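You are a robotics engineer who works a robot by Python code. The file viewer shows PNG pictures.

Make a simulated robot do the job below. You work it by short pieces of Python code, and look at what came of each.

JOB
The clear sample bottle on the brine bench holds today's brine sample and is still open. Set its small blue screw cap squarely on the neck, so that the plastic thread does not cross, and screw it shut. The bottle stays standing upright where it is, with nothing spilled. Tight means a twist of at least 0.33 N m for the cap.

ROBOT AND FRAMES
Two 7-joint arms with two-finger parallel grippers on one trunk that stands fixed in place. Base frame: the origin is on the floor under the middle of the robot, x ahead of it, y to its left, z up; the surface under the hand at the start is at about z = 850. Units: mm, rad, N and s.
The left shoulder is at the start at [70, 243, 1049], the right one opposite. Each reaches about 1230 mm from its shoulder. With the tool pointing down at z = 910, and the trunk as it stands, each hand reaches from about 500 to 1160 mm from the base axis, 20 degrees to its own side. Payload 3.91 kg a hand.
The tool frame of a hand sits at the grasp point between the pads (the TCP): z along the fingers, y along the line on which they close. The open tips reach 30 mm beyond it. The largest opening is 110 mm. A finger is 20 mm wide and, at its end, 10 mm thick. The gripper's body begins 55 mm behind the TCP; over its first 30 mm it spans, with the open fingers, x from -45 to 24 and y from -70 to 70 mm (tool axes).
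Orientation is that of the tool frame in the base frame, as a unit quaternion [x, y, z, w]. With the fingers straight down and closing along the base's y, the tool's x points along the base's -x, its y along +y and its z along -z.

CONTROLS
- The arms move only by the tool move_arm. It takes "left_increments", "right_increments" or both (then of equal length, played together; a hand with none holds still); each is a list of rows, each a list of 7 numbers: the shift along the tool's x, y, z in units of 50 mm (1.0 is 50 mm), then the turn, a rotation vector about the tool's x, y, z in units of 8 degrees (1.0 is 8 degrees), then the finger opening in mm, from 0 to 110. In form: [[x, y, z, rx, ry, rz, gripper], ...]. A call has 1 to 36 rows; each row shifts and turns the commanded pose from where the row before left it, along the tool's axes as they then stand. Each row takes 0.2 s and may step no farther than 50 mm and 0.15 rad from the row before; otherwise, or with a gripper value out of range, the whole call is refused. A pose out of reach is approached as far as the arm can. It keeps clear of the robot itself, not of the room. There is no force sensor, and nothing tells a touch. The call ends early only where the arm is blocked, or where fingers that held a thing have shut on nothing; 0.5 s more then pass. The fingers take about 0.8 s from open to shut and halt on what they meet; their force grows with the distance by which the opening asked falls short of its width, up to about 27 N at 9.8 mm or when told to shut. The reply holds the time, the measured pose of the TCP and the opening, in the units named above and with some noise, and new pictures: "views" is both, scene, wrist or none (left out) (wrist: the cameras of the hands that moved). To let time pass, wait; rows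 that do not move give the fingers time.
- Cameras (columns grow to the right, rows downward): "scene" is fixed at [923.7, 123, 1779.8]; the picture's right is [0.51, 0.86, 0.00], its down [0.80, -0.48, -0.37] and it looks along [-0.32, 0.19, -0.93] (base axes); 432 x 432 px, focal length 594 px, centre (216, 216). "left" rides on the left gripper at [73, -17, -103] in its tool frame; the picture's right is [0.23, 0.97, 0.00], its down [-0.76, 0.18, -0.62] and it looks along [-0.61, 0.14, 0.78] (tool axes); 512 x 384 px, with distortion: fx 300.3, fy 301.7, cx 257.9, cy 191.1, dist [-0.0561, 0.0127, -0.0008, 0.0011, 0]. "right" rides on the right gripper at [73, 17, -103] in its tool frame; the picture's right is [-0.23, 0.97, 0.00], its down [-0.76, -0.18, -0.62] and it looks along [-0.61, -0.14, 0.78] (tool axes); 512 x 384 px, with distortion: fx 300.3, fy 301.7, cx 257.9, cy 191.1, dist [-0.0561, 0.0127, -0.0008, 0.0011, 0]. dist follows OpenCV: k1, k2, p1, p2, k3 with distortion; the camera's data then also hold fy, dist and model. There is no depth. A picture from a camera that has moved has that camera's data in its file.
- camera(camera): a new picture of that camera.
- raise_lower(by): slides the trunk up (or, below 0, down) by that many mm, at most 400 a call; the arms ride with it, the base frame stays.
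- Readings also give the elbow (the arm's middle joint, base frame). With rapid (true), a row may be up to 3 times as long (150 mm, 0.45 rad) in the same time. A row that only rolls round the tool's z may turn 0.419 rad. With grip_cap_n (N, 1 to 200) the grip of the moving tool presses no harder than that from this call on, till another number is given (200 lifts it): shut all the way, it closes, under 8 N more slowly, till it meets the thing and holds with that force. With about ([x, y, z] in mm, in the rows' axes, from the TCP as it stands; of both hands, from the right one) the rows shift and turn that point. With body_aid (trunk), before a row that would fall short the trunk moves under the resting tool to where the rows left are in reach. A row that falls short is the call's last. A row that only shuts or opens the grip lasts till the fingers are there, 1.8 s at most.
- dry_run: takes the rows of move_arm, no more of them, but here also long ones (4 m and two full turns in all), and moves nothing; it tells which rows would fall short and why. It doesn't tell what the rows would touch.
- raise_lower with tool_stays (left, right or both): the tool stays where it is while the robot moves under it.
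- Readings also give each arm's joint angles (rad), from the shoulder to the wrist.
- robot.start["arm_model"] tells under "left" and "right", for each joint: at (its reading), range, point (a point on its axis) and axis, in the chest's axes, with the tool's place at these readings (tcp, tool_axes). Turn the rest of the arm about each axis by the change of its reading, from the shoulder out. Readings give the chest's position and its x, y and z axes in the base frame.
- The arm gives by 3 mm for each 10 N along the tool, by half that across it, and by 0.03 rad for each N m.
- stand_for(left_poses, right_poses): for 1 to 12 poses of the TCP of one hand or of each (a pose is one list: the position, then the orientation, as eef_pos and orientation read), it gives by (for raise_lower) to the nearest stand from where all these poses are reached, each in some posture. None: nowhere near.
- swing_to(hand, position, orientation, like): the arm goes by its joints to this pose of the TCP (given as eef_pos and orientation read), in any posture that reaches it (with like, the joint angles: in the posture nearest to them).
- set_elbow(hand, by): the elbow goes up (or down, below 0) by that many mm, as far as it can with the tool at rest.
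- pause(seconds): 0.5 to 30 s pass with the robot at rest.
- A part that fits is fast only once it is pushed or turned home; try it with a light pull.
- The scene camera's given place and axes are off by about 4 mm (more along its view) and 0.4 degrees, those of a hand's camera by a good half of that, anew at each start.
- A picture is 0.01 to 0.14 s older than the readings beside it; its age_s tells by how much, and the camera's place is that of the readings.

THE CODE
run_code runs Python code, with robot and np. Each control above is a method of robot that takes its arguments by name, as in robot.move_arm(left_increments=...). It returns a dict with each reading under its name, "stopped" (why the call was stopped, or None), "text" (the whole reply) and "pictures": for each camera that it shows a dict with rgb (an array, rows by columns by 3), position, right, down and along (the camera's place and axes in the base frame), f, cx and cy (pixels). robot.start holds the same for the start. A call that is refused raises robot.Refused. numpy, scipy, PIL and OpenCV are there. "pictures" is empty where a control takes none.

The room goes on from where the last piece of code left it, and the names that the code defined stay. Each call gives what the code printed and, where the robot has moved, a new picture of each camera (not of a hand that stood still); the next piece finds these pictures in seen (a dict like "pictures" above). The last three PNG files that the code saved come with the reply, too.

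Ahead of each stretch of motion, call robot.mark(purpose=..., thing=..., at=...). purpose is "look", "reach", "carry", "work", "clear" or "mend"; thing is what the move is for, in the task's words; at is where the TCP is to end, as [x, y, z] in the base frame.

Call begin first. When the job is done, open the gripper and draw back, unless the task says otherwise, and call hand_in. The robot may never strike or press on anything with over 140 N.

Request:
begin()

```text
The code runs in /workdir/runs/start0.
time_s: 0.0
left_eef_pos: [576.0, 436.1, 1142.0]
left_orientation: [0.0, 1.0, 0.0, -0.001]
left_gripper_width: 110.0
left_joint angles: [1.847, 1.276, -1.278, 2.051, 1.918, -2.014, 0.864]
left_elbow: [251.5, 749.2, 1111.0]
right_eef_pos: [708.0, -78.6, 1140.4]
right_orientation: [0.001, 1.0, -0.001, 0.0]
right_gripper_width: 110.0
right_joint angles: [1.681, 0.562, -1.148, 1.791, 1.775, -2.012, 1.292]
right_elbow: [540.9, -502.1, 1115.3]
trunk travel left (down, up): [-494.0, 446.0]
chest position: [9.4, 1.8, 1048.4]
chest axes: [[1.0, -0.0002, -0.0086], [0.0002, 1.0, -0.0024], [0.0086, 0.0024, 1.0]]
at 0 s; pictures: scene, right, left
```

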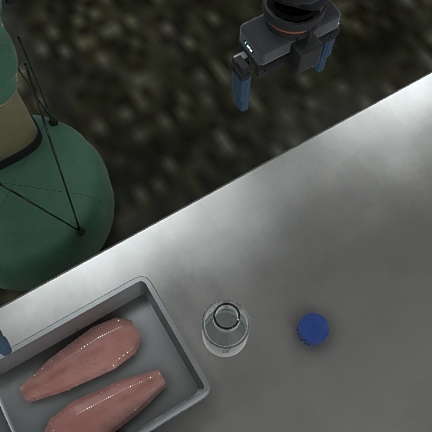

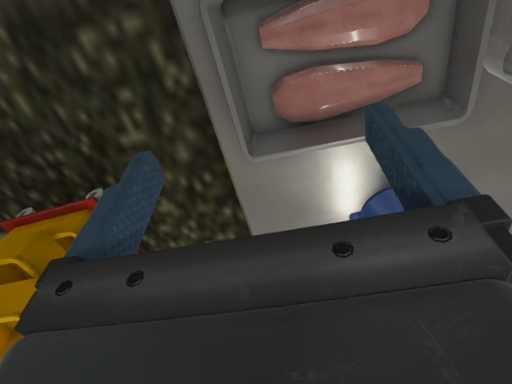

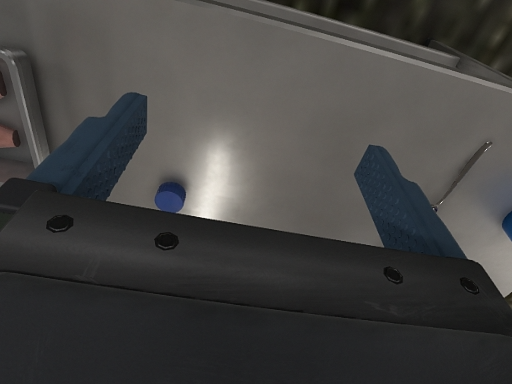

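```python
import cv2
from PIL import Image
s=robot.start
print(s.keys())
print(s['text'])
for k,p in s['pictures'].items():
    print(k,{a:(b if a!='rgb' else b.shape) for a,b in p.items()})
print(s['arm_model'])
def up(p,name,box=None,sc=3):
    im=Image.fromarray(np.asarray(p['rgb']).astype(np.uint8))
    if box: im=im.crop(box)
    im=im.resize((im.width*sc,im.height*sc),Image.BICUBIC); im.save(name)
up(s['pictures']['scene'],'a.png',None,3)
up(s['pictures']['scene'],'b.png',(180,275,350,385),7)
up(s['pictures']['left'],'c.png',None,2)
```

```text
dict_keys(['stopped', 'text', 'time_s', 'left_eef_pos', 'left_orientation', 'left_gripper_width', 'left_joint angles', 'left_elbow', 'right_eef_pos', 'right_orientation', 'right_gripper_width', 'right_joint angles', 'right_elbow', 'trunk travel left (down, up)', 'chest position', 'chest axes', 'pictures', 'arm_model'])
time_s: 0.0
left_eef_pos: [576.0, 436.1, 1142.0]
left_orientation: [0.0, 1.0, 0.0, -0.001]
left_gripper_width: 110.0
left_joint angles: [1.847, 1.276, -1.278, 2.051, 1.918, -2.014, 0.864]
left_elbow: [251.5, 749.2, 1111.0]
right_eef_pos: [708.0, -78.6, 1140.4]
right_orientation: [0.001, 1.0, -0.001, 0.0]
right_gripper_width: 110.0
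right_joint angles: [1.681, 0.562, -1.148, 1.791, 1.775, -2.012, 1.292]
right_elbow: [540.9, -502.1, 1115.3]
trunk travel left (down, up): [-494.0, 446.0]
chest position: [9.4, 1.8, 1048.4]
chest axes: [[1.0, -0.0002, -0.0086], [0.0002, 1.0, -0.0024], [0.0086, 0.0024, 1.0]]
scene {'position': array([ 923.7,  123. , 1779.8]), 'right': array([0.5143, 0.8576, 0.    ]), 'down': array([ 0.7961, -0.4775, -0.3718]), 'along': array([-0.3189,  0.1912, -0.9283]), 'f': 593.5, 'cx': 216.0, 'cy': 216.0, 'age_s': 0.025, 'rgb': (432, 432, 3)}
right {'position': array([ 634.8,  -61.9, 1243.4]), 'right': array([ 0.226 ,  0.9741, -0.0038]), 'down': array([ 0.7633, -0.1747,  0.622 ]), 'along': array([ 0.6052, -0.1434, -0.783 ]), 'f': 300.3, 'cx': 257.9, 'cy': 191.1, 'fy': 301.7, 'dist': array([-0.0561,  0.0127, -0.0008,  0.0011,  0.    ]), 'model': 'radial', 'age_s': 0.028, 'rgb': (384, 512, 3)}
left {'position': array([ 504. ,  419. , 1243.4]), 'right': array([-2.267e-01,  9.739e-01, -6.000e-04]), 'down': array([0.7627, 0.1779, 0.6219]), 'along': array([ 0.6058,  0.1406, -0.7831]), 'f': 300.3, 'cx': 257.9, 'cy': 191.1, 'fy': 301.7, 'dist': array([-0.0561,  0.0127, -0.0008,  0.0011,  0.    ]), 'model': 'radial', 'age_s': 0.019, 'rgb': (384, 512, 3)}
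{'left': {'at': [1.84603, 1.27636, -1.27688, 2.05006, 1.91777, -2.01394, 0.86411], 'range': [[-1.15192, 2.96706], [-0.40143, 2.56563], [-2.56563, 2.56563], [0.03491, 2.51327], [-2.86234, 2.86234], [-2.00713, 2.00713], [-3.00197, 3.00197]], 'point': [[60.9, 153.3, 1.6], [60.9, 239.9, 1.9], [106.1, 395.2, 15.4], [241.2, 747.0, 66.9], [356.6, 663.7, 148.3], [553.4, 429.9, 296.1], [554.3, 430.1, 241.1]], 'axis': [[0.0, -1.0, -0.0024], [-0.2801, -0.0024, 0.96], [-0.2785, -0.9568, -0.0836], [0.5343, -0.082, -0.8413], [-0.5797, 0.6888, -0.4353], [-0.7602, -0.6495, -0.0152], [-0.0162, -0.0044, 0.9999]], 'slides': [False, False, False, False, False, False, False], 'tcp': [556.5, 430.7, 106.1], 'tool_axes': [[-0.9999, -0.0002, -0.0162], [-0.0003, 1.0, 0.0044], [0.0162, 0.0044, -0.9999]]}, 'right': {'at': [1.68023, 0.56252, -1.1486, 1.79036, 1.77517, -2.01149, 1.29224], 'range': [[-1.15192, 2.96706], [-0.40143, 2.56563], [-2.56563, 2.56563], [0.03491, 2.51327], [-2.86234, 2.86234], [-2.00713, 2.00713], [-3.00197, 3.00197]], 'point': [[60.9, -158.4, 0.9], [60.9, -245.1, 0.7], [197.2, -331.6, 16.6], [531.4, -505.0, 71.2], [603.9, -379.4, 147.8], [685.8, -84.7, 294.9], [686.7, -84.5, 239.9]], 'axis': [[0.0, -1.0, -0.0024], [0.1178, 0.0024, -0.993], [0.84, -0.5335, 0.0984], [-0.3245, -0.3488, 0.8792], [0.2414, 0.8682, 0.4335], [0.9614, -0.2748, 0.0149], [0.0165, 0.0034, -0.9999]], 'slides': [False, False, False, False, False, False, False], 'tcp': [689.0, -84.1, 105.0], 'tool_axes': [[-0.9999, -0.0002, -0.0165], [-0.0002, 1.0, 0.0034], [0.0165, 0.0034, -0.9999]]}}
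at 0 s; pictures: a.png, b.png, c.png
```

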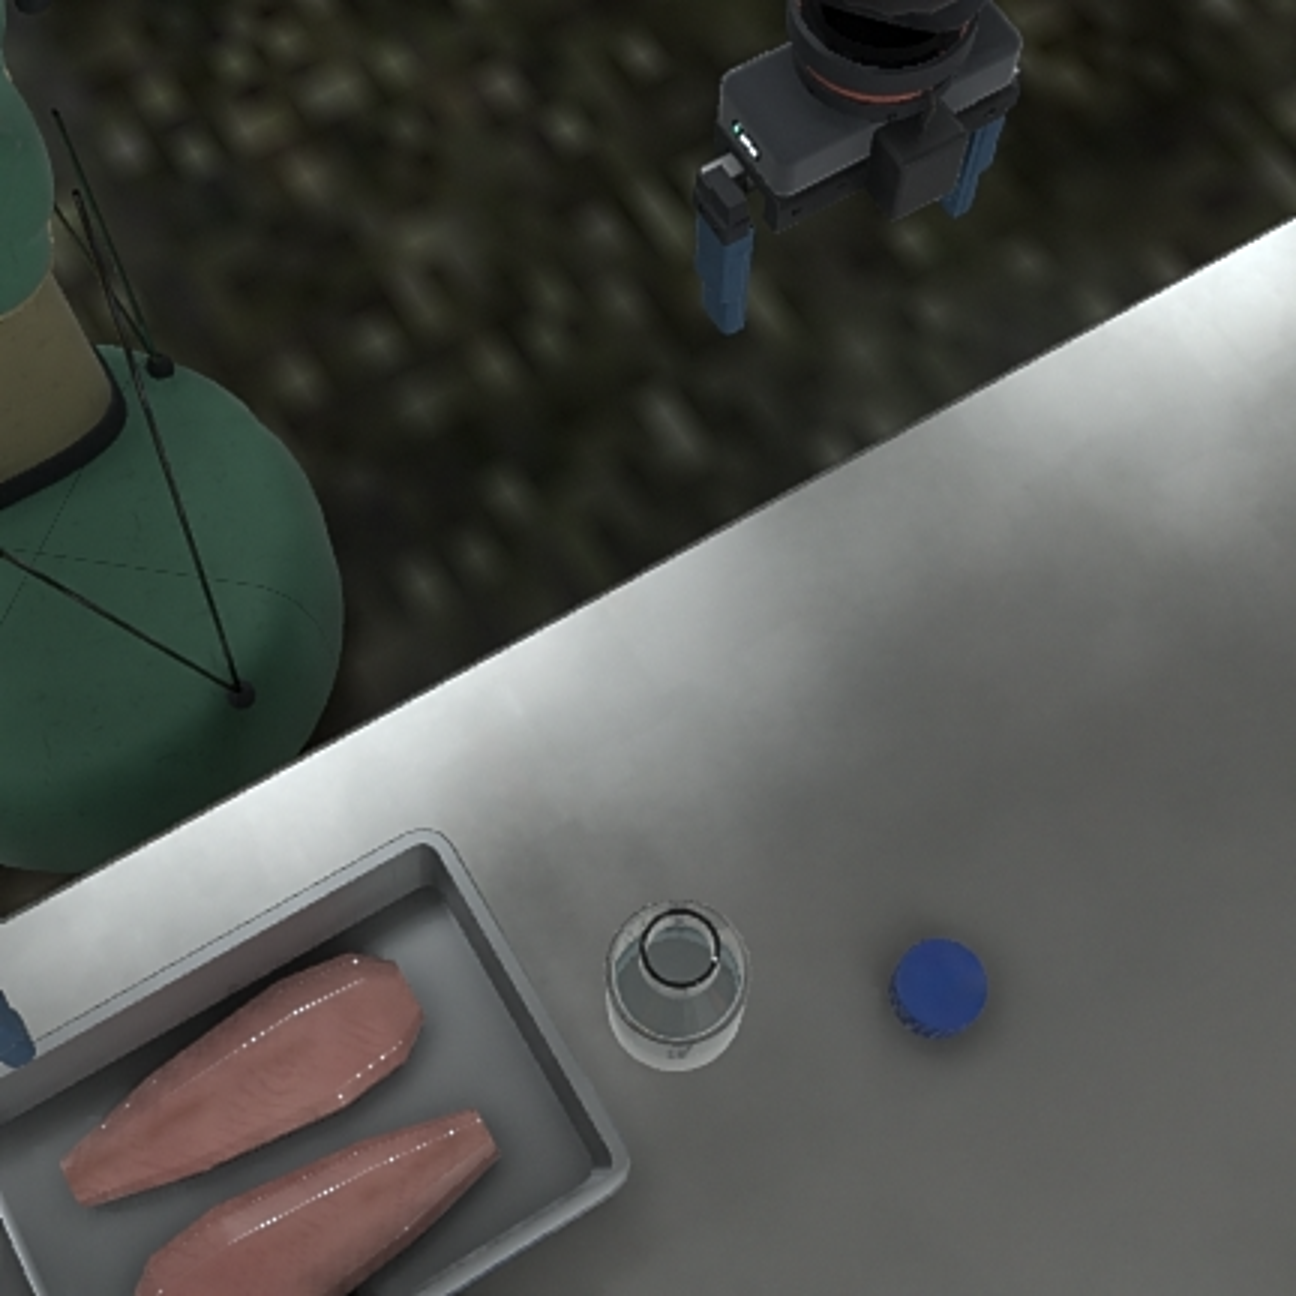

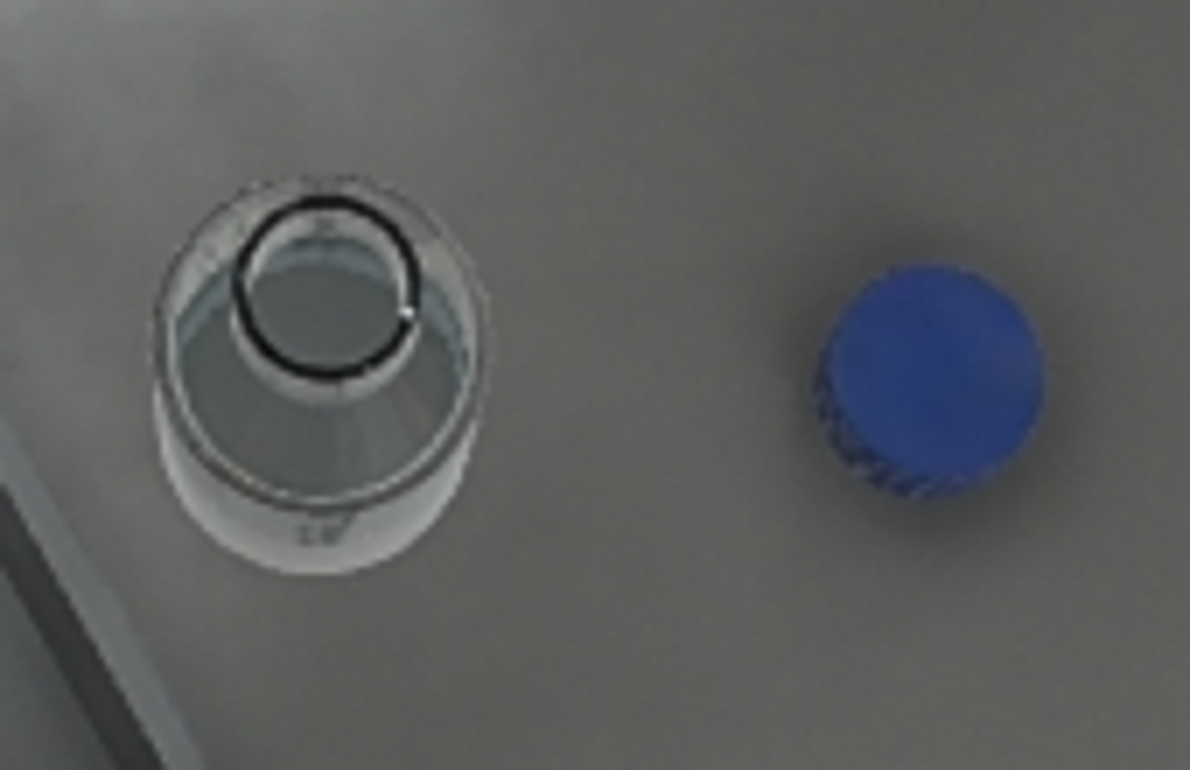

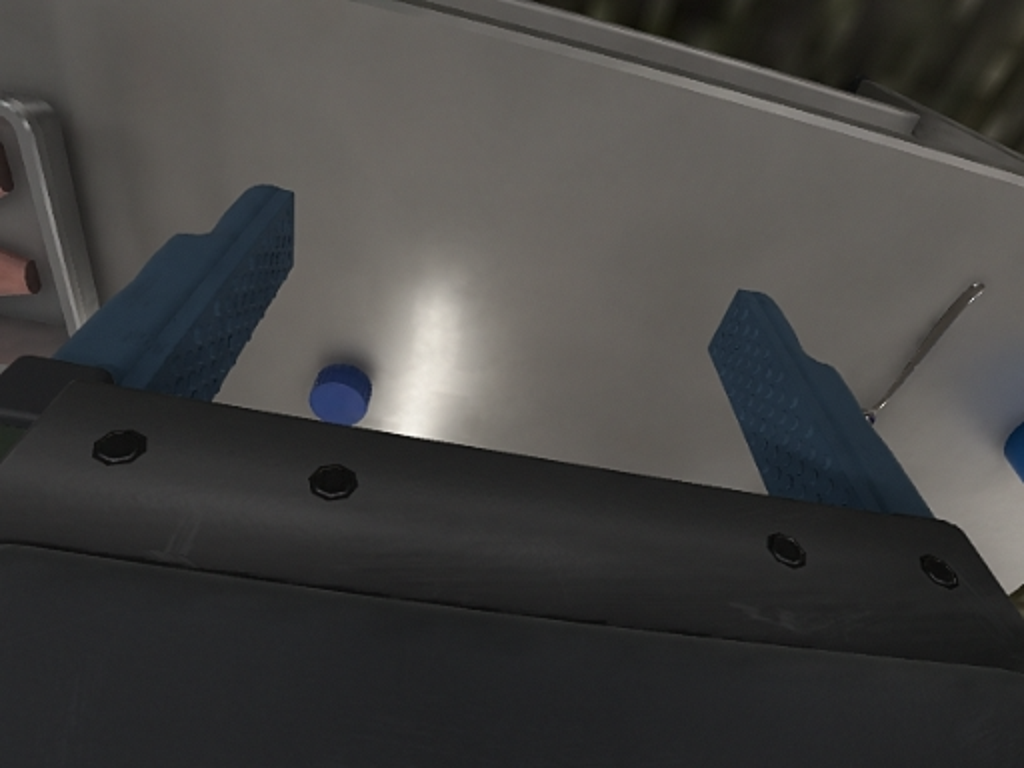

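```python
from scipy.spatial.transform import Rotation as R
from scipy.optimize import least_squares
def ray(p,u,v):
    if 'dist' in p:
        K=np.array([[p['f'],0,p['cx']],[0,p['fy'],p['cy']],[0,0,1]])
        x,y=cv2.undistortPoints(np.array([[[u,v]]],float),K,np.array(p['dist']))[0,0]
    else:
        x=(u-p['cx'])/p['f'];y=(v-p['cy'])/p['f']
    d=p['along']+x*p['right']+y*p['down']
    return np.array(p['position']),d/np.linalg.norm(d)
def onz(p,u,v,z):
    o,d=ray(p,u,v);return o+d*(z-o[2])/d[2]
def proj(p,P):
    P=np.atleast_2d(P)-p['position']
    x=P@p['right'];y=P@p['down'];z=P@p['along']
    x=x/z;y=y/z
    if 'dist' in p:
        k1,k2,p1,p2,k3=p['dist'];r2=x*x+y*y;c=1+k1*r2+k2*r2*r2+k3*r2**3
        xd=x*c+2*p1*x*y+p2*(r2+2*x*x);yd=y*c+p1*(r2+2*y*y)+2*p2*x*y
        return np.c_[p['cx']+p['f']*xd,p['cy']+p['fy']*yd]
    return np.c_[p['cx']+p['f']*x,p['cy']+p['f']*y]
def tri(rs):
    A=np.zeros((3,3));b=np.zeros(3)
    for o,d in rs:
        M=np.eye(3)-np.outer(d,d);A+=M;b+=M@o
    X=np.linalg.solve(A,b)
    return X,[np.linalg.norm(np.cross(X-o,d)) for o,d in rs]
P0=s['pictures']
print(tri([ray(P0['scene'],313.6,328),ray(P0['left'],169.5,201.5)]))
for z in (850,870,900,950,1000): print(z,onz(P0['scene'],313.6,328,z),onz(P0['scene'],180+327/7,275+288/7,z),onz(P0['scene'],180+316/7,275+425/7,z))
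for uv in [(0,305),(432,72),(143,276),(210,390),(0,350),(148,432)]: print(uv,onz(P0['scene'],*uv,850),onz(P0['scene'],*uv,900))
up(P0['right'],'a.png',None,2)
up(P0['right'],'b.png',(412,0,512,120),8)
up(P0['left'],'c.png',(140,165,200,225),12)
```

```text
(array([847.85318583, 346.75850654, 867.49960378]), [np.float64(2.6680528722804167), np.float64(2.668052872280257)])
850 [845.39139967 348.47093752 850.        ] [759.24340404 241.31982984 850.        ] [784.32046899 223.17685914 850.        ]
870 [847.07581783 343.62105717 870.        ] [762.78086577 238.77477004 870.        ] [787.318523   221.02205469 870.        ]
900 [849.60244507 336.34623664 900.        ] [768.08705837 234.95718035 900.        ] [791.81560402 217.789848   900.        ]
950 [853.81349048 324.22153576 950.        ] [776.9307127  228.59453086 950.        ] [799.31073905 212.40283686 950.        ]
1000 [ 858.02453588  312.09683489 1000.        ] [ 785.77436704  222.23188138 1000.        ] [ 806.80587408  207.01582572 1000.        ]
(0, 305) [558.325529   -58.90774052 850.        ] [577.97354314 -49.1256508  900.        ]
(432, 72) [563.26866668 809.92618174 850.        ] [582.65086356 772.98672262 900.        ]
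(143, 276) [633.29457244 159.04403234 850.        ] [648.91112587 157.10576431 900.        ]
(210, 390) [842.39820647 161.12994165 850.        ] [846.77021086 159.07950383 900.        ]
(0, 350) [623.94611729 -87.09765782 850.        ] [640.06538395 -75.79965514 900.        ]
(148, 432) [846.69186753  52.32896741 850.        ] [850.83298027  56.12930256 900.        ]
at 0 s; pictures: a.png, b.png, c.png
```

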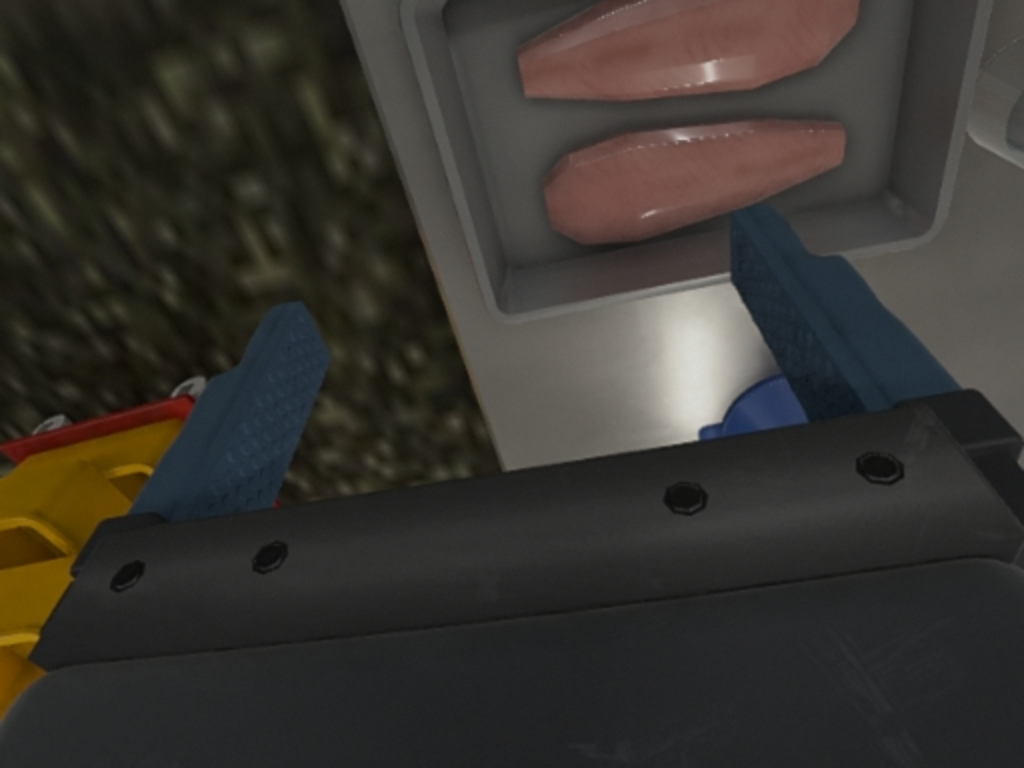

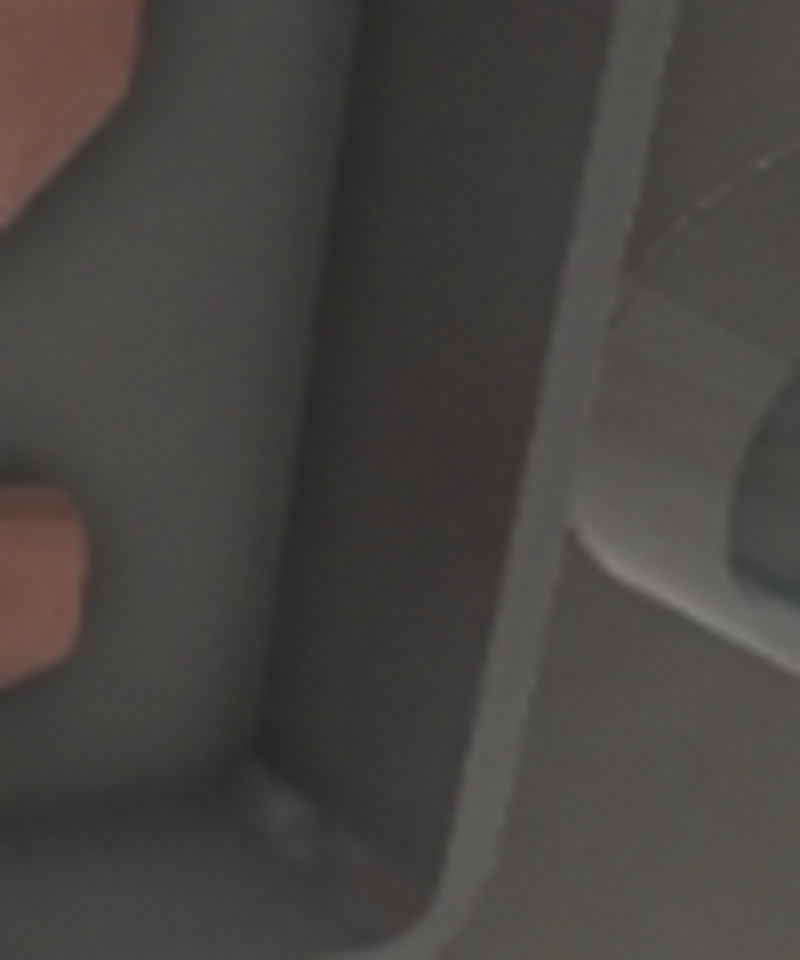

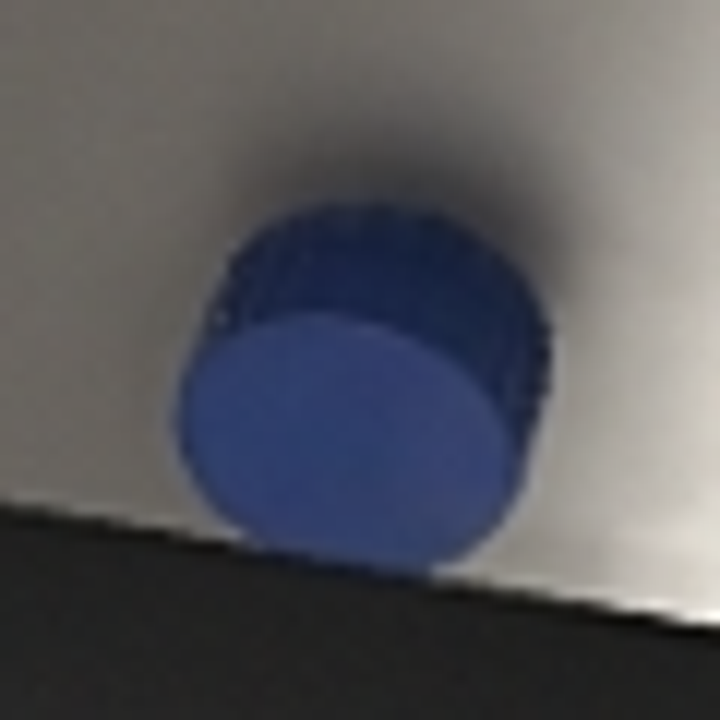

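```python
def avg(cam,n=8):
    ps=[robot.camera(camera=cam) for i in range(n)]
    q=dict(ps[-1]['pictures'][cam])
    for k in ('rgb','position','right','down','along'):
        q[k]=np.mean([np.asarray(r['pictures'][cam][k],float) for r in ps],0)
    q['reads']=[{k:v for k,v in r.items() if k!='pictures'} for r in ps]
    return q
S0=avg('scene');L0=avg('left');R0=avg('right')
print(S0['reads'][-1]['text'])
print(L0['position'],R0['position'],L0['along'],R0['along'])
def up(p,name,box=None,sc=3,gain=None,marks=None):
    a=np.asarray(p['rgb'],float)
    if box is None: box=(0,0,a.shape[1],a.shape[0])
    a=a[box[1]:box[3],box[0]:box[2]]
    if gain:
        lo,hi=np.percentile(a,[0.5,99.5]);a=(a-lo)/(hi-lo)*255
    a=cv2.resize(a,None,fx=sc,fy=sc,interpolation=cv2.INTER_CUBIC)
    a=np.ascontiguousarray(np.clip(a,0,255).astype(np.uint8))
    if marks is not None:
        cols=[(255,0,0),(0,255,0),(255,255,0),(255,0,255),(0,255,255)]
        for i,m in enumerate(marks):
            for u,v in m:
                cv2.circle(a,(int(round((u-box[0])*sc)),int(round((v-box[1])*sc))),1,cols[i%5],-1)
    Image.fromarray(a).save(name)
up(S0,'a.png',(190,290,265,365),14,True)
up(S0,'b.png',(110,260,230,432),6,True)
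up(R0,'c.png',(392,0,512,140),7,True)
```

```text
taken
[ 504.   419.  1243.4] [ 634.8  -61.9 1243.4] [ 0.6058  0.1406 -0.7831] [ 0.6052 -0.1434 -0.783 ]
at 0 s; pictures: a.png, b.png, c.png
```

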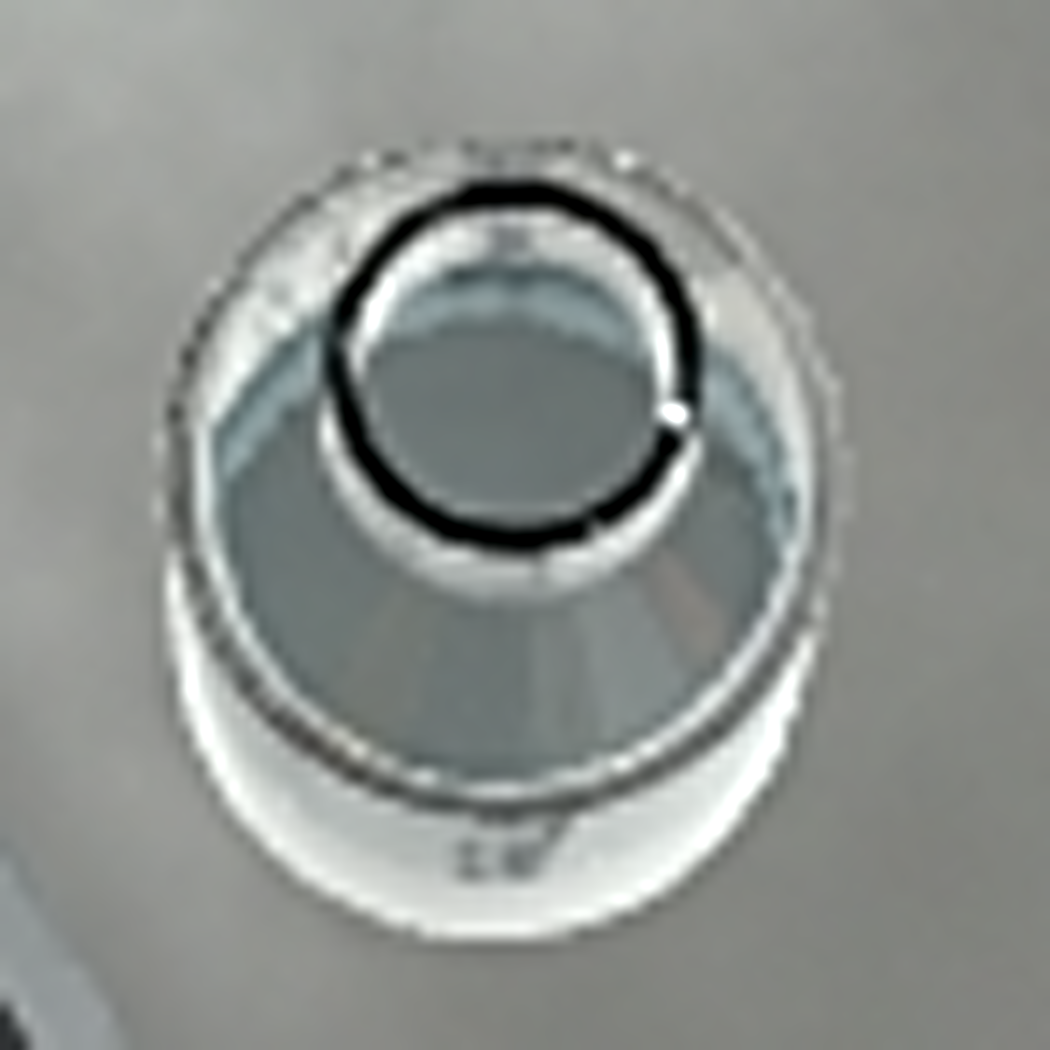

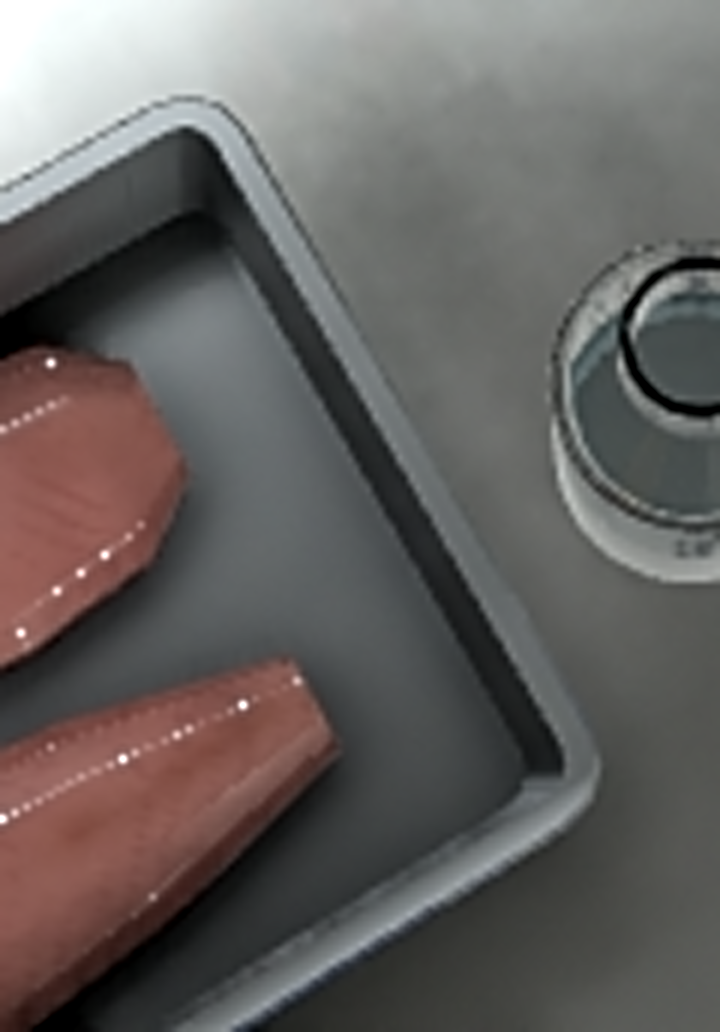

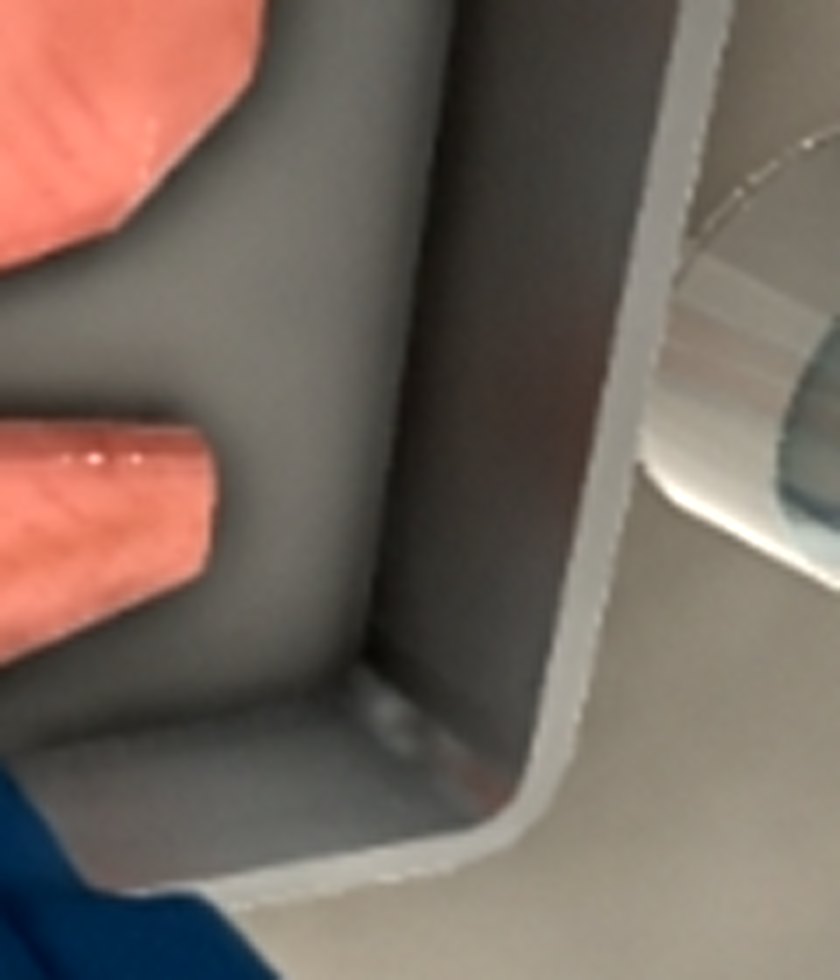

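```python
np.set_printoptions(precision=3,suppress=True,linewidth=150)
print('tray corner',tri([ray(S0,209.2,390.8),ray(R0,466.6,120.3)]))
print('tray corner2',tri([ray(S0,143,276),ray(L0,24,50)]))
print('fish tip',tri([ray(S0,110+292/6,260+660/6),ray(R0,392+205/7,432/7)]))
# bottle rings in the scene
def sp(x,y): return (190+x/14,290+y/14)
for nm,c,r in [('top',(514,366),187),('neckbase',(510,417),188),('shoulder',(505,480),338),('base',(497,638),306)]:
    for z in (850,900,930,950,970,990,1010):
        X=onz(S0,*sp(*c),z);print(nm,z,X,'dia',2*r/14/593.5*((X-S0['position'])@S0['along']))
AM=s['arm_model']
def fk(side,q,rd=None,allp=False):
    rd=rd or s
    m=AM[side];T=np.eye(4);pts=[]
    for i in range(7):
        a=np.array(m['axis'][i]);a=a/np.linalg.norm(a);p=np.array(m['point'][i])
        pts.append(T[:3,:3]@p+T[:3,3])
        Ri=R.from_rotvec(a*(q[i]-m['at'][i])).as_matrix()
        Ti=np.eye(4);Ti[:3,:3]=Ri;Ti[:3,3]=p-Ri@p
        T=T@Ti
    C=np.array(rd['chest axes']).T;c=np.array(rd['chest position'])
    pos=C@(T[:3,:3]@np.array(m['tcp'])+T[:3,3])+c
    Rm=C@T[:3,:3]@np.array(m['tool_axes']).T
    if allp: return pos,Rm,np.array([C@p+c for p in pts])
    return pos,Rm
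for sd in('left','right'): print(fk(sd,s[sd+'_joint angles'],allp=True))
```

```text
tray corner (array([847.928, 156.605, 900.237]), [np.float64(1.2023843730452852), np.float64(1.2023843730452588)])
tray corner2 (array([644.094, 161.803, 871.566]), [np.float64(5.318034043881675), np.float64(5.318034043881704)])
fish tip (array([778.188, 109.393, 861.248]), [np.float64(0.4376154365048582), np.float64(0.4376154365048826)])
top 850 [759.243 241.32  850.   ] dia 42.229785313354746
top 900 [768.087 234.957 900.   ] dia 39.9588783810384
top 930 [773.393 231.14  930.   ] dia 38.5963342216486
top 950 [776.931 228.595 950.   ] dia 37.68797144872206
top 970 [780.468 226.049 970.   ] dia 36.77960867579552
top 990 [784.006 223.504 990.   ] dia 35.87124590286898
top 1010 [ 787.543  220.959 1010.   ] dia 34.96288312994245
neckbase 850 [763.963 237.918 850.   ] dia 42.35806643470908
neckbase 900 [772.553 231.738 900.   ] dia 40.080261184402076
neckbase 930 [777.707 228.031 930.   ] dia 38.71357803421787
neckbase 950 [781.143 225.559 950.   ] dia 37.80245593409507
neckbase 970 [784.579 223.087 970.   ] dia 36.89133383397227
neckbase 990 [788.015 220.615 990.   ] dia 35.980211733849465
neckbase 1010 [ 791.451  218.143 1010.   ] dia 35.06908963372666
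shoulder 850 [769.761 233.732 850.   ] dia 75.93886408642285
shoulder 900 [778.039 227.777 900.   ] dia 71.85525126181417
shoulder 930 [783.006 224.204 930.   ] dia 69.40508356704898
shoulder 950 [786.317 221.823 950.   ] dia 67.7716384372055
shoulder 970 [789.628 219.441 970.   ] dia 66.13819330736203
shoulder 990 [792.939 217.059 990.   ] dia 64.50474817751856
shoulder 1010 [ 796.251  214.677 1010.   ] dia 62.8713030476751
base 850 [784.417 223.771 850.   ] dia 68.2648432955365
base 900 [791.907 218.352 900.   ] dia 64.59390098022479
base 930 [796.401 215.1   930.   ] dia 62.39133559103776
base 950 [799.397 212.933 950.   ] dia 60.922958664913075
base 970 [802.393 210.765 970.   ] dia 59.4545817387884
base 990 [805.389 208.598 990.   ] dia 57.98620481266371
base 1010 [ 808.385  206.43  1010.   ] dia 56.51782788653903
(array([ 566.666,  432.188, 1148.576]), array([[-1.   ,  0.001,  0.007],
       [ 0.001,  1.   ,  0.003],
       [-0.007,  0.003, -1.   ]]), array([[  70.344,  155.092, 1049.108],
       [  70.364,  241.692, 1049.201],
       [ 115.753,  396.999, 1061.998],
       [ 251.462,  748.84 , 1111.623],
       [ 367.459,  665.517, 1192.152],
       [ 565.241,  431.691, 1338.605],
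       [ 565.656,  431.804, 1283.596]]))
(array([ 698.843,  -81.876, 1148.383]), array([[-1.   , -0.001,  0.009],
       [-0.001,  1.   ,  0.001],
       [-0.009,  0.001, -1.   ]]), array([[  70.276, -156.61 , 1049.156],
       [  70.257, -243.31 , 1049.165],
       [ 206.71 , -329.728, 1064.21 ],
       [ 541.387, -502.896, 1116.639],
       [ 614.328, -377.062, 1192.441],
       [ 697.025,  -81.966, 1338.31 ],
       [ 697.525,  -81.914, 1283.302]]))
at 0 s; pictures: none, as the robot has not moved
```

```python
def pose(rd,side): return np.array(rd[side+'_eef_pos'],float),R.from_quat(rd[side+'_orientation']).as_matrix()
def tips(p,Rm,w):
    pts=[[x,sg*(w/2+t),30] for sg in(-1,1) for x in(-10,10) for t in (0,10)]
    return p+np.array(pts)@Rm.T
pl,Rl=pose(s,'left');pf,Rf=fk('left',s['left_joint angles'])
up(S0,'a.png',(220,0,350,125),8,True,[proj(S0,tips(pl,Rl,110)),proj(S0,tips(pf,Rf,110))])
up(L0,'b.png',(60,70,460,260),3,True,[proj(L0,tips(pl,Rl,110))])
pr,Rr=pose(s,'right')
up(R0,'c.png',(60,70,460,260),3,True,[proj(R0,tips(pr,Rr,110))])
print(Rl.T@(L0['position']-pl),Rr.T@(R0['position']-pr))
print(S0['reads'][-1])
```

```text
[  72.203  -17.1   -101.256] [  73.233   16.348 -103.033]
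{'stopped': None, 'text': 'taken', 'taken': ''}
at 0 s; pictures: a.png, b.png, c.png
```

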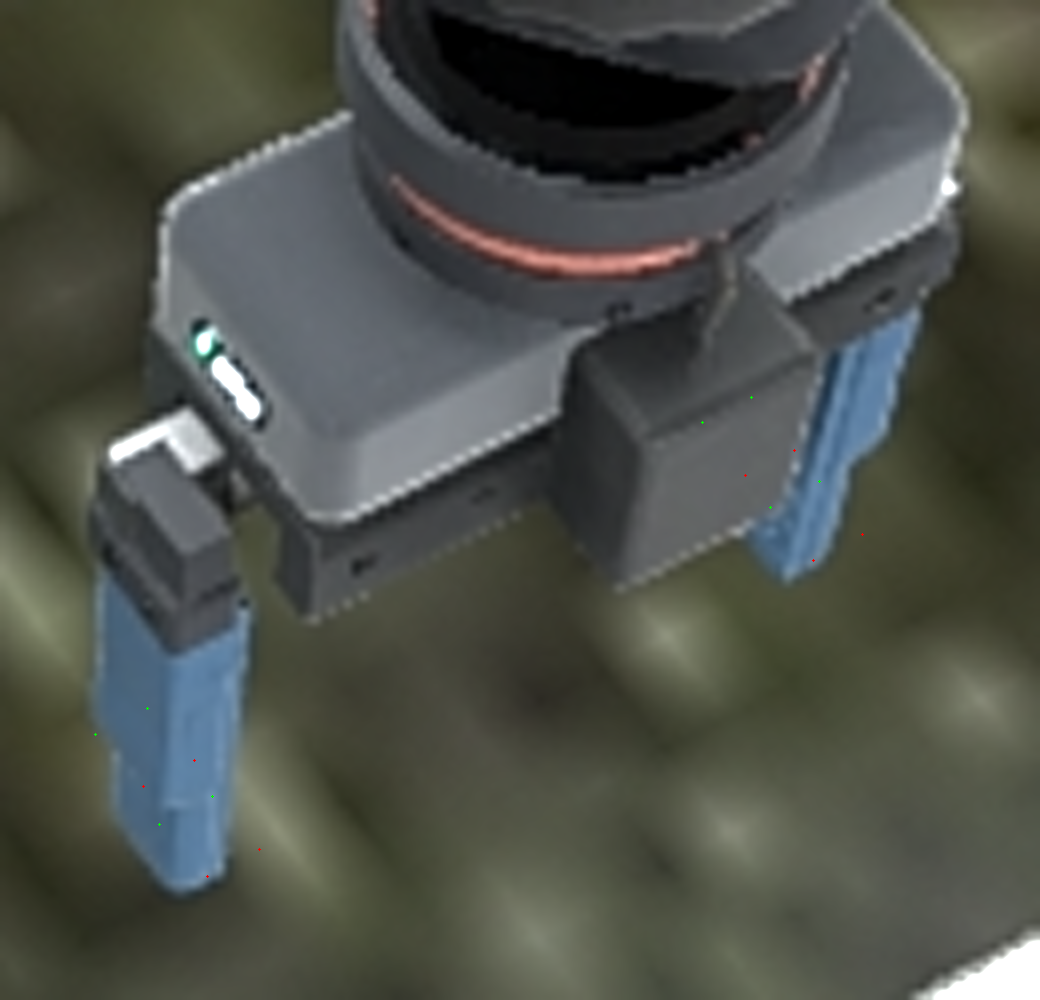

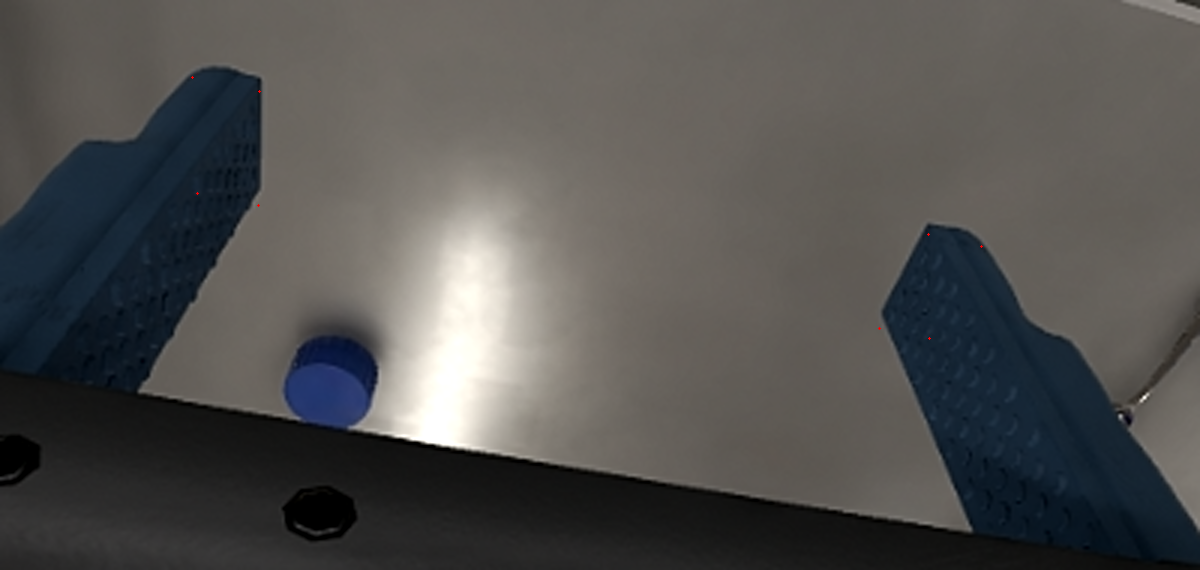

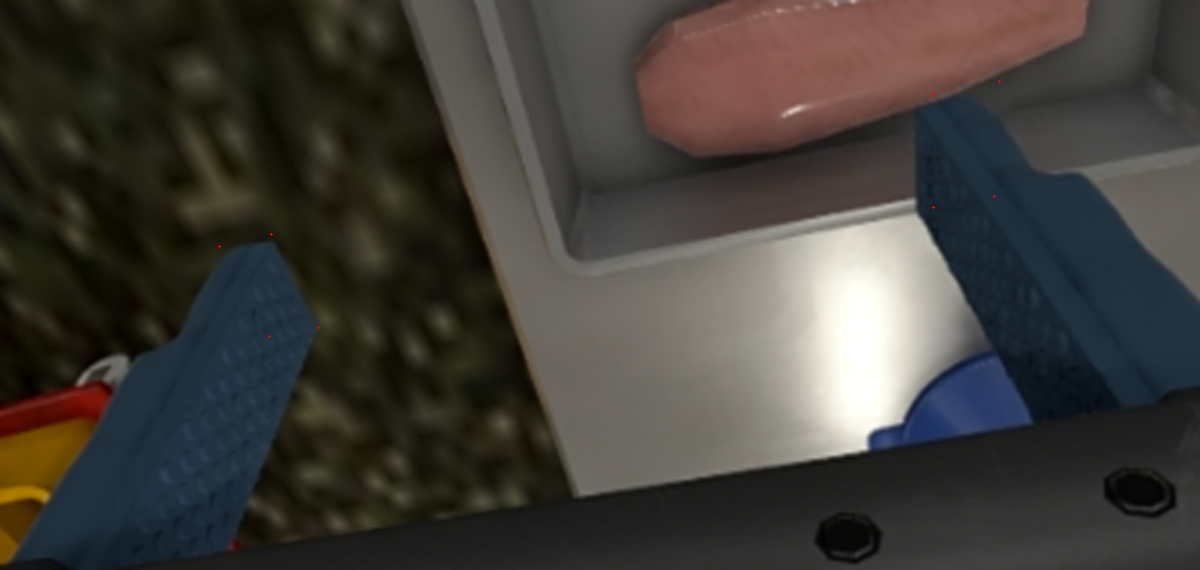

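```python
# box on the hand's -x side, from the scene picture
for uv in [(620,590),(642,440),(815,355)]:
    o,d=ray(S0,220+uv[0]/8+4,uv[1]/8-1.5);X=o+d*(622-o[0])/d[0];print('box',X-np.array([577,436,1140.4]))
a_=np.radians(13.08);t_=np.radians(38.46)
def mount(side):
    sg=-1 if side=='left' else 1
    rad=np.array([np.cos(a_),sg*np.sin(a_),0])
    al=-rad*np.sin(t_)+np.array([0,0,np.cos(t_)]);dn=-rad*np.cos(t_)-np.array([0,0,np.sin(t_)])
    return np.array([73.05,sg*16.97,-103.]),np.c_[np.cross(dn,al),dn,al]
def cpose(p,side):
    t,M=mount(side);C=np.c_[p['right'],p['down'],p['along']]
    Rm=R.from_matrix(C@M.T).as_matrix();return p['position']-Rm@t,Rm
print(mount('left'),cpose(L0,'left'),cpose(R0,'right'))
DOWN=np.diag([-1.,1,-1])
def Rz(a): return R.from_rotvec([0,0,a]).as_matrix()
def Rdown(yaw): return Rz(yaw)@DOWN
def Rside(th,yaw): return Rz(yaw)@R.from_rotvec([0,-(np.pi/2-th),0]).as_matrix()@DOWN
def rows_from(start,poses,grips):
    p,Rm=start;out=[]
    for (p2,R2),g in zip(poses,grips):
        out.append([*(Rm.T@(p2-p)/50),*(R.from_matrix(Rm.T@R2).as_rotvec()/np.radians(8)),float(g)]);p,Rm=p2,R2
    return [[float(x) for x in r] for r in out]
def ease(n,ramp=3):
    v=np.minimum(1,np.minimum(np.arange(1,n+1),np.arange(n,0,-1))/(ramp+0.5));return np.cumsum(v)/v.sum()
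def path(a,b,n,ctrl=None,ramp=3):
    rv=R.from_matrix(a[1].T@b[1]).as_rotvec();out=[]
    c=(a[0]+b[0])/2 if ctrl is None else np.array(ctrl,float)
    for t in ease(n,ramp):
        out.append(((1-t)**2*a[0]+2*t*(1-t)*c+t*t*b[0],a[1]@R.from_rotvec(rv*t).as_matrix()))
    return out
def simik(side,q,poses):
    q=np.array(q,float);off=np.array([9.3,3.6,-7.3])
    for p,Rm in poses:
        q0=q.copy()
        def f(x):
            pp,RR,pts=fk(side,x,allp=True)
            return np.r_[pp+off-p,300*R.from_matrix(RR@Rm.T).as_rotvec(),3*(x-q0)]
        q=least_squares(f,q).x
    return q,fk(side,q,allp=True)[2][[3,5]]
cmd={'left':(cpose(L0,'left')[0],DOWN.copy()),'right':(cpose(R0,'right')[0],DOWN.copy())}
B=np.array([785.5,228.,918.]);CAP=np.array([848.,349.,874.])
RG=Rside(np.radians(27),np.radians(12))
tR=(B-RG[:,2]*105,RG);tL=(np.array([848,349,955.]),Rdown(np.radians(110)))
pR=path(cmd['right'],tR,18,ctrl=[660,130,1060]);pL=path(cmd['left'],tL,18,ctrl=[790,385,1090])
qL,e=simik('left',s['left_joint angles'],pL);print('L hover',qL,e)
qL2,e=simik('left',qL,path(tL,(np.array([785.5,228,1003]),tL[1]),5));print('L bottle',qL2,e)
qR,e=simik('right',s['right_joint angles'],pR);print('R pre',qR,e)
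print('R grasp',simik('right',qR,path(tR,(B-RG[:,2]*15,RG),4)))
rl=rows_from(cmd['left'],pL,np.linspace(110,75,18));rr=rows_from(cmd['right'],pR,[110]*18)
print(robot.dry_run(left_increments=rl,right_increments=rr)['text'])
```

```text
box [ 45.    -16.285  61.517]
box [ 45.    -18.468  97.792]
box [45.    10.766 96.866]
(array([  73.05,  -16.97, -103.  ]), array([[ 0.226, -0.763, -0.606],
       [ 0.974,  0.177,  0.141],
       [ 0.   , -0.622,  0.783]])) (array([ 577.045,  435.942, 1140.392]), array([[-1.   , -0.   ,  0.   ],
       [-0.   ,  1.   , -0.001],
       [-0.   , -0.001, -1.   ]])) (array([ 707.77 ,  -79.225, 1140.402]), array([[-1.   , -0.   , -0.001],
       [-0.   ,  1.   , -0.004],
       [ 0.001, -0.004, -1.   ]]))
L hover [ 1.662  0.889 -1.51   1.589  1.631 -1.701  2.626] [[ 438.315  638.228 1085.054]
 [ 838.695  345.431 1152.335]]
L bottle [ 1.714  0.808 -1.48   1.756  1.706 -1.743  2.885] [[ 466.336  606.989 1109.843]
 [ 776.206  224.433 1200.334]]
R pre [ 1.61   0.216 -1.586  2.037  0.504 -1.595  1.61 ] [[ 606.106 -323.    1069.804]
 [ 519.115  169.805 1059.143]]
R grasp (array([ 1.569,  0.198, -1.628,  1.863,  0.45 , -1.444,  1.567]), array([[ 607.864, -313.181, 1046.118],
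       [ 597.552,  186.477, 1018.283]]))
every row is in reach
at 0 s; pictures: scene
```

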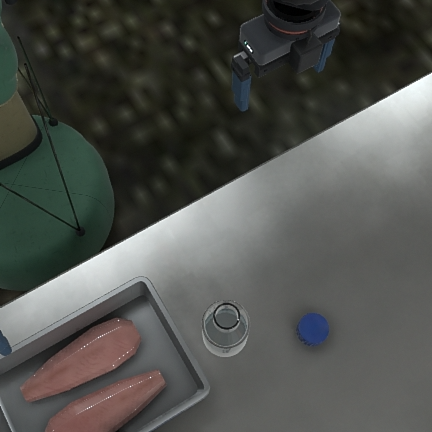

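```python
def boxpts(x,y,z,st=6):
    g=[np.linspace(a,b,max(2,int((b-a)/st)+1)) for a,b in (x,y,z)]
    return np.array(np.meshgrid(*g)).reshape(3,-1).T
def hand(side,w):
    t,M=mount(side)
    P=[boxpts((-28,28),(-66,66),(-112,-55)),boxpts((-45,-24),(-20,20),(-100,-61)),boxpts((-42,42),(-42,42),(-235,-112),12),t+boxpts((-22,22),(-22,22),(-25,2))@M.T]
    for sg in(-1,1):
        P.append(boxpts((-10,10),(w/2,w/2+10),(5,30))*[1,sg,1]);P.append(boxpts((-10,10),(w/2,w/2+17),(-75,5))*[1,sg,1])
    return np.vstack(P)
from scipy.spatial import cKDTree
def clear(side,ps,w,B):
    X=ps[0]+hand(side,w)@ps[1].T
    r=np.hypot(X[:,0]-B[0],X[:,1]-B[1]);rb=np.interp(X[:,2],[937,970],[35,19])
    db=np.hypot(np.maximum(r-rb,0),np.maximum(X[:,2]-992,0)).min()
    dt=np.linalg.norm(np.maximum(np.maximum([643,-130,850]-X,X-[855,165,902]),0),axis=1).min()
    return X,round(db),round(dt),round(X[:,2].min()-850)
B=np.array([785.5,228.,916.])
RG=Rside(np.radians(22),np.radians(12));YL=np.radians(102)
tR=(B-RG[:,2]*110,RG);tL=(np.array([848,349,950.]),Rdown(YL))
pR=path(cmd['right'],tR,16,ctrl=[650,140,1040]);pL=path(cmd['left'],tL,16,ctrl=[800,385,1090])
gl=np.linspace(110,72,16);gr=np.linspace(110,100,16)
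for a,b,g1,g2 in zip(pL,pR,gl,gr):
    A=clear('left',a,g1,B);Bq=clear('right',b,g2,B)
    print(A[1:],Bq[1:],round(cKDTree(A[0]).query(Bq[0])[0].min()))
rl=rows_from(cmd['left'],pL,gl);rr=rows_from(cmd['right'],pR,[100]*16)
print(max(np.linalg.norm(r[3:6]) for r in rl)*np.radians(8),max(np.linalg.norm(r[:3]) for r in rl+rr))
print(robot.dry_run(left_increments=rl,right_increments=rr)['text'])
```

```text
(244, 294, 258) (252, 204, 256) 372
(225, 286, 254) (234, 195, 247) 347
(199, 275, 246) (209, 181, 233) 311
(173, 265, 236) (181, 166, 218) 273
(152, 255, 226) (156, 151, 203) 232
(132, 245, 214) (134, 137, 189) 190
(117, 235, 201) (115, 123, 175) 163
(109, 226, 188) (99, 110, 162) 152
(107, 217, 173) (87, 97, 149) 141
(110, 209, 157) (78, 85, 137) 145
(116, 201, 141) (74, 74, 126) 155
(103, 196, 123) (70, 63, 115) 142
(89, 191, 104) (69, 52, 90) 124
(77, 178, 88) (64, 43, 68) 112
(67, 169, 76) (60, 37, 53) 107
(62, 165, 70) (58, 35, 46) 105
0.13257075382169742 0.6591705045051174
every row is in reach
at 0 s; pictures: scene
```

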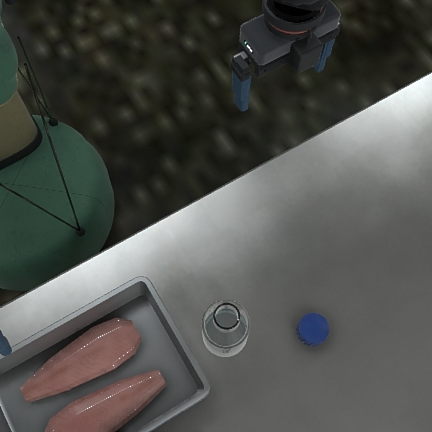

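```python
LOG=[]
def go(L=None,Rr=None,gl=None,gr=None,**kw):
    a={}
    if L is not None: a['left_increments']=rows_from(cmd['left'],L,np.broadcast_to(gl,len(L)))
    if Rr is not None: a['right_increments']=rows_from(cmd['right'],Rr,np.broadcast_to(gr,len(Rr)))
    r=robot.move_arm(**a,**kw)
    if L is not None: cmd['left']=L[-1]
    if Rr is not None: cmd['right']=Rr[-1]
    LOG.append(r);print(r['text']);print('stopped',r['stopped'])
    return r
def report(pics):
    for sd in('left','right'):
        p,Rm=cpose(pics[sd],sd)
        print(sd,'cam-derived',p,'err',p-cmd[sd][0],'rot err',R.from_matrix(Rm@cmd[sd][1].T).as_rotvec().round(4)*1000,'mrad')
def snap(n=4):
    d={k:avg(k,n) for k in('left','right','scene')};report(d);return d
robot.mark(purpose='reach',thing='blue screw cap (left hand) and sample bottle (right hand)',at=[848,349,950])
r=go(pL,pR,72,100)
V1=snap()
up(V1['left'],'a.png',None,2);up(V1['right'],'b.png',None,2)
```

```text
time_s: 4.4
left_eef_pos: [847.0, 347.8, 952.4]
left_orientation: [0.777, -0.63, -0.002, 0.001]
left_gripper_width: 72.1
left_joint angles: [1.653, 0.89, -1.492, 1.599, 1.62, -1.709, 2.492]
left_elbow: [437.5, 642.4, 1082.8]
right_eef_pos: [685.4, 205.2, 955.9]
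right_orientation: [-0.087, 0.825, 0.059, 0.555]
right_gripper_width: 100.0
right_joint angles: [1.714, 0.206, -1.724, 2.072, 0.447, -1.566, 1.759]
right_elbow: [605.1, -317.2, 1120.9]
left joints allow a turn about the tool's z of: [5.411, -0.524]
right joints allow a turn about the tool's z of: [2.443, -2.793]
trunk travel left (down, up): [-494.0, 446.0]
chest position: [10.5, 4.9, 1048.2]
chest axes: [[0.9999, 0.0, -0.0102], [0.0, 1.0, -0.0033], [0.0102, 0.0033, 0.9999]]
stopped None
left cam-derived [845.808 348.728 953.09 ] err [-2.192 -0.272  3.09 ] rot err [ 2.9  6.  -0.1] mrad
right cam-derived [686.266 206.743 957.439] err [ 0.527 -0.052  0.233] rot err [0.5 2.5 1.7] mrad
at 4 s; pictures: scene, right, left, a.png, b.png
```

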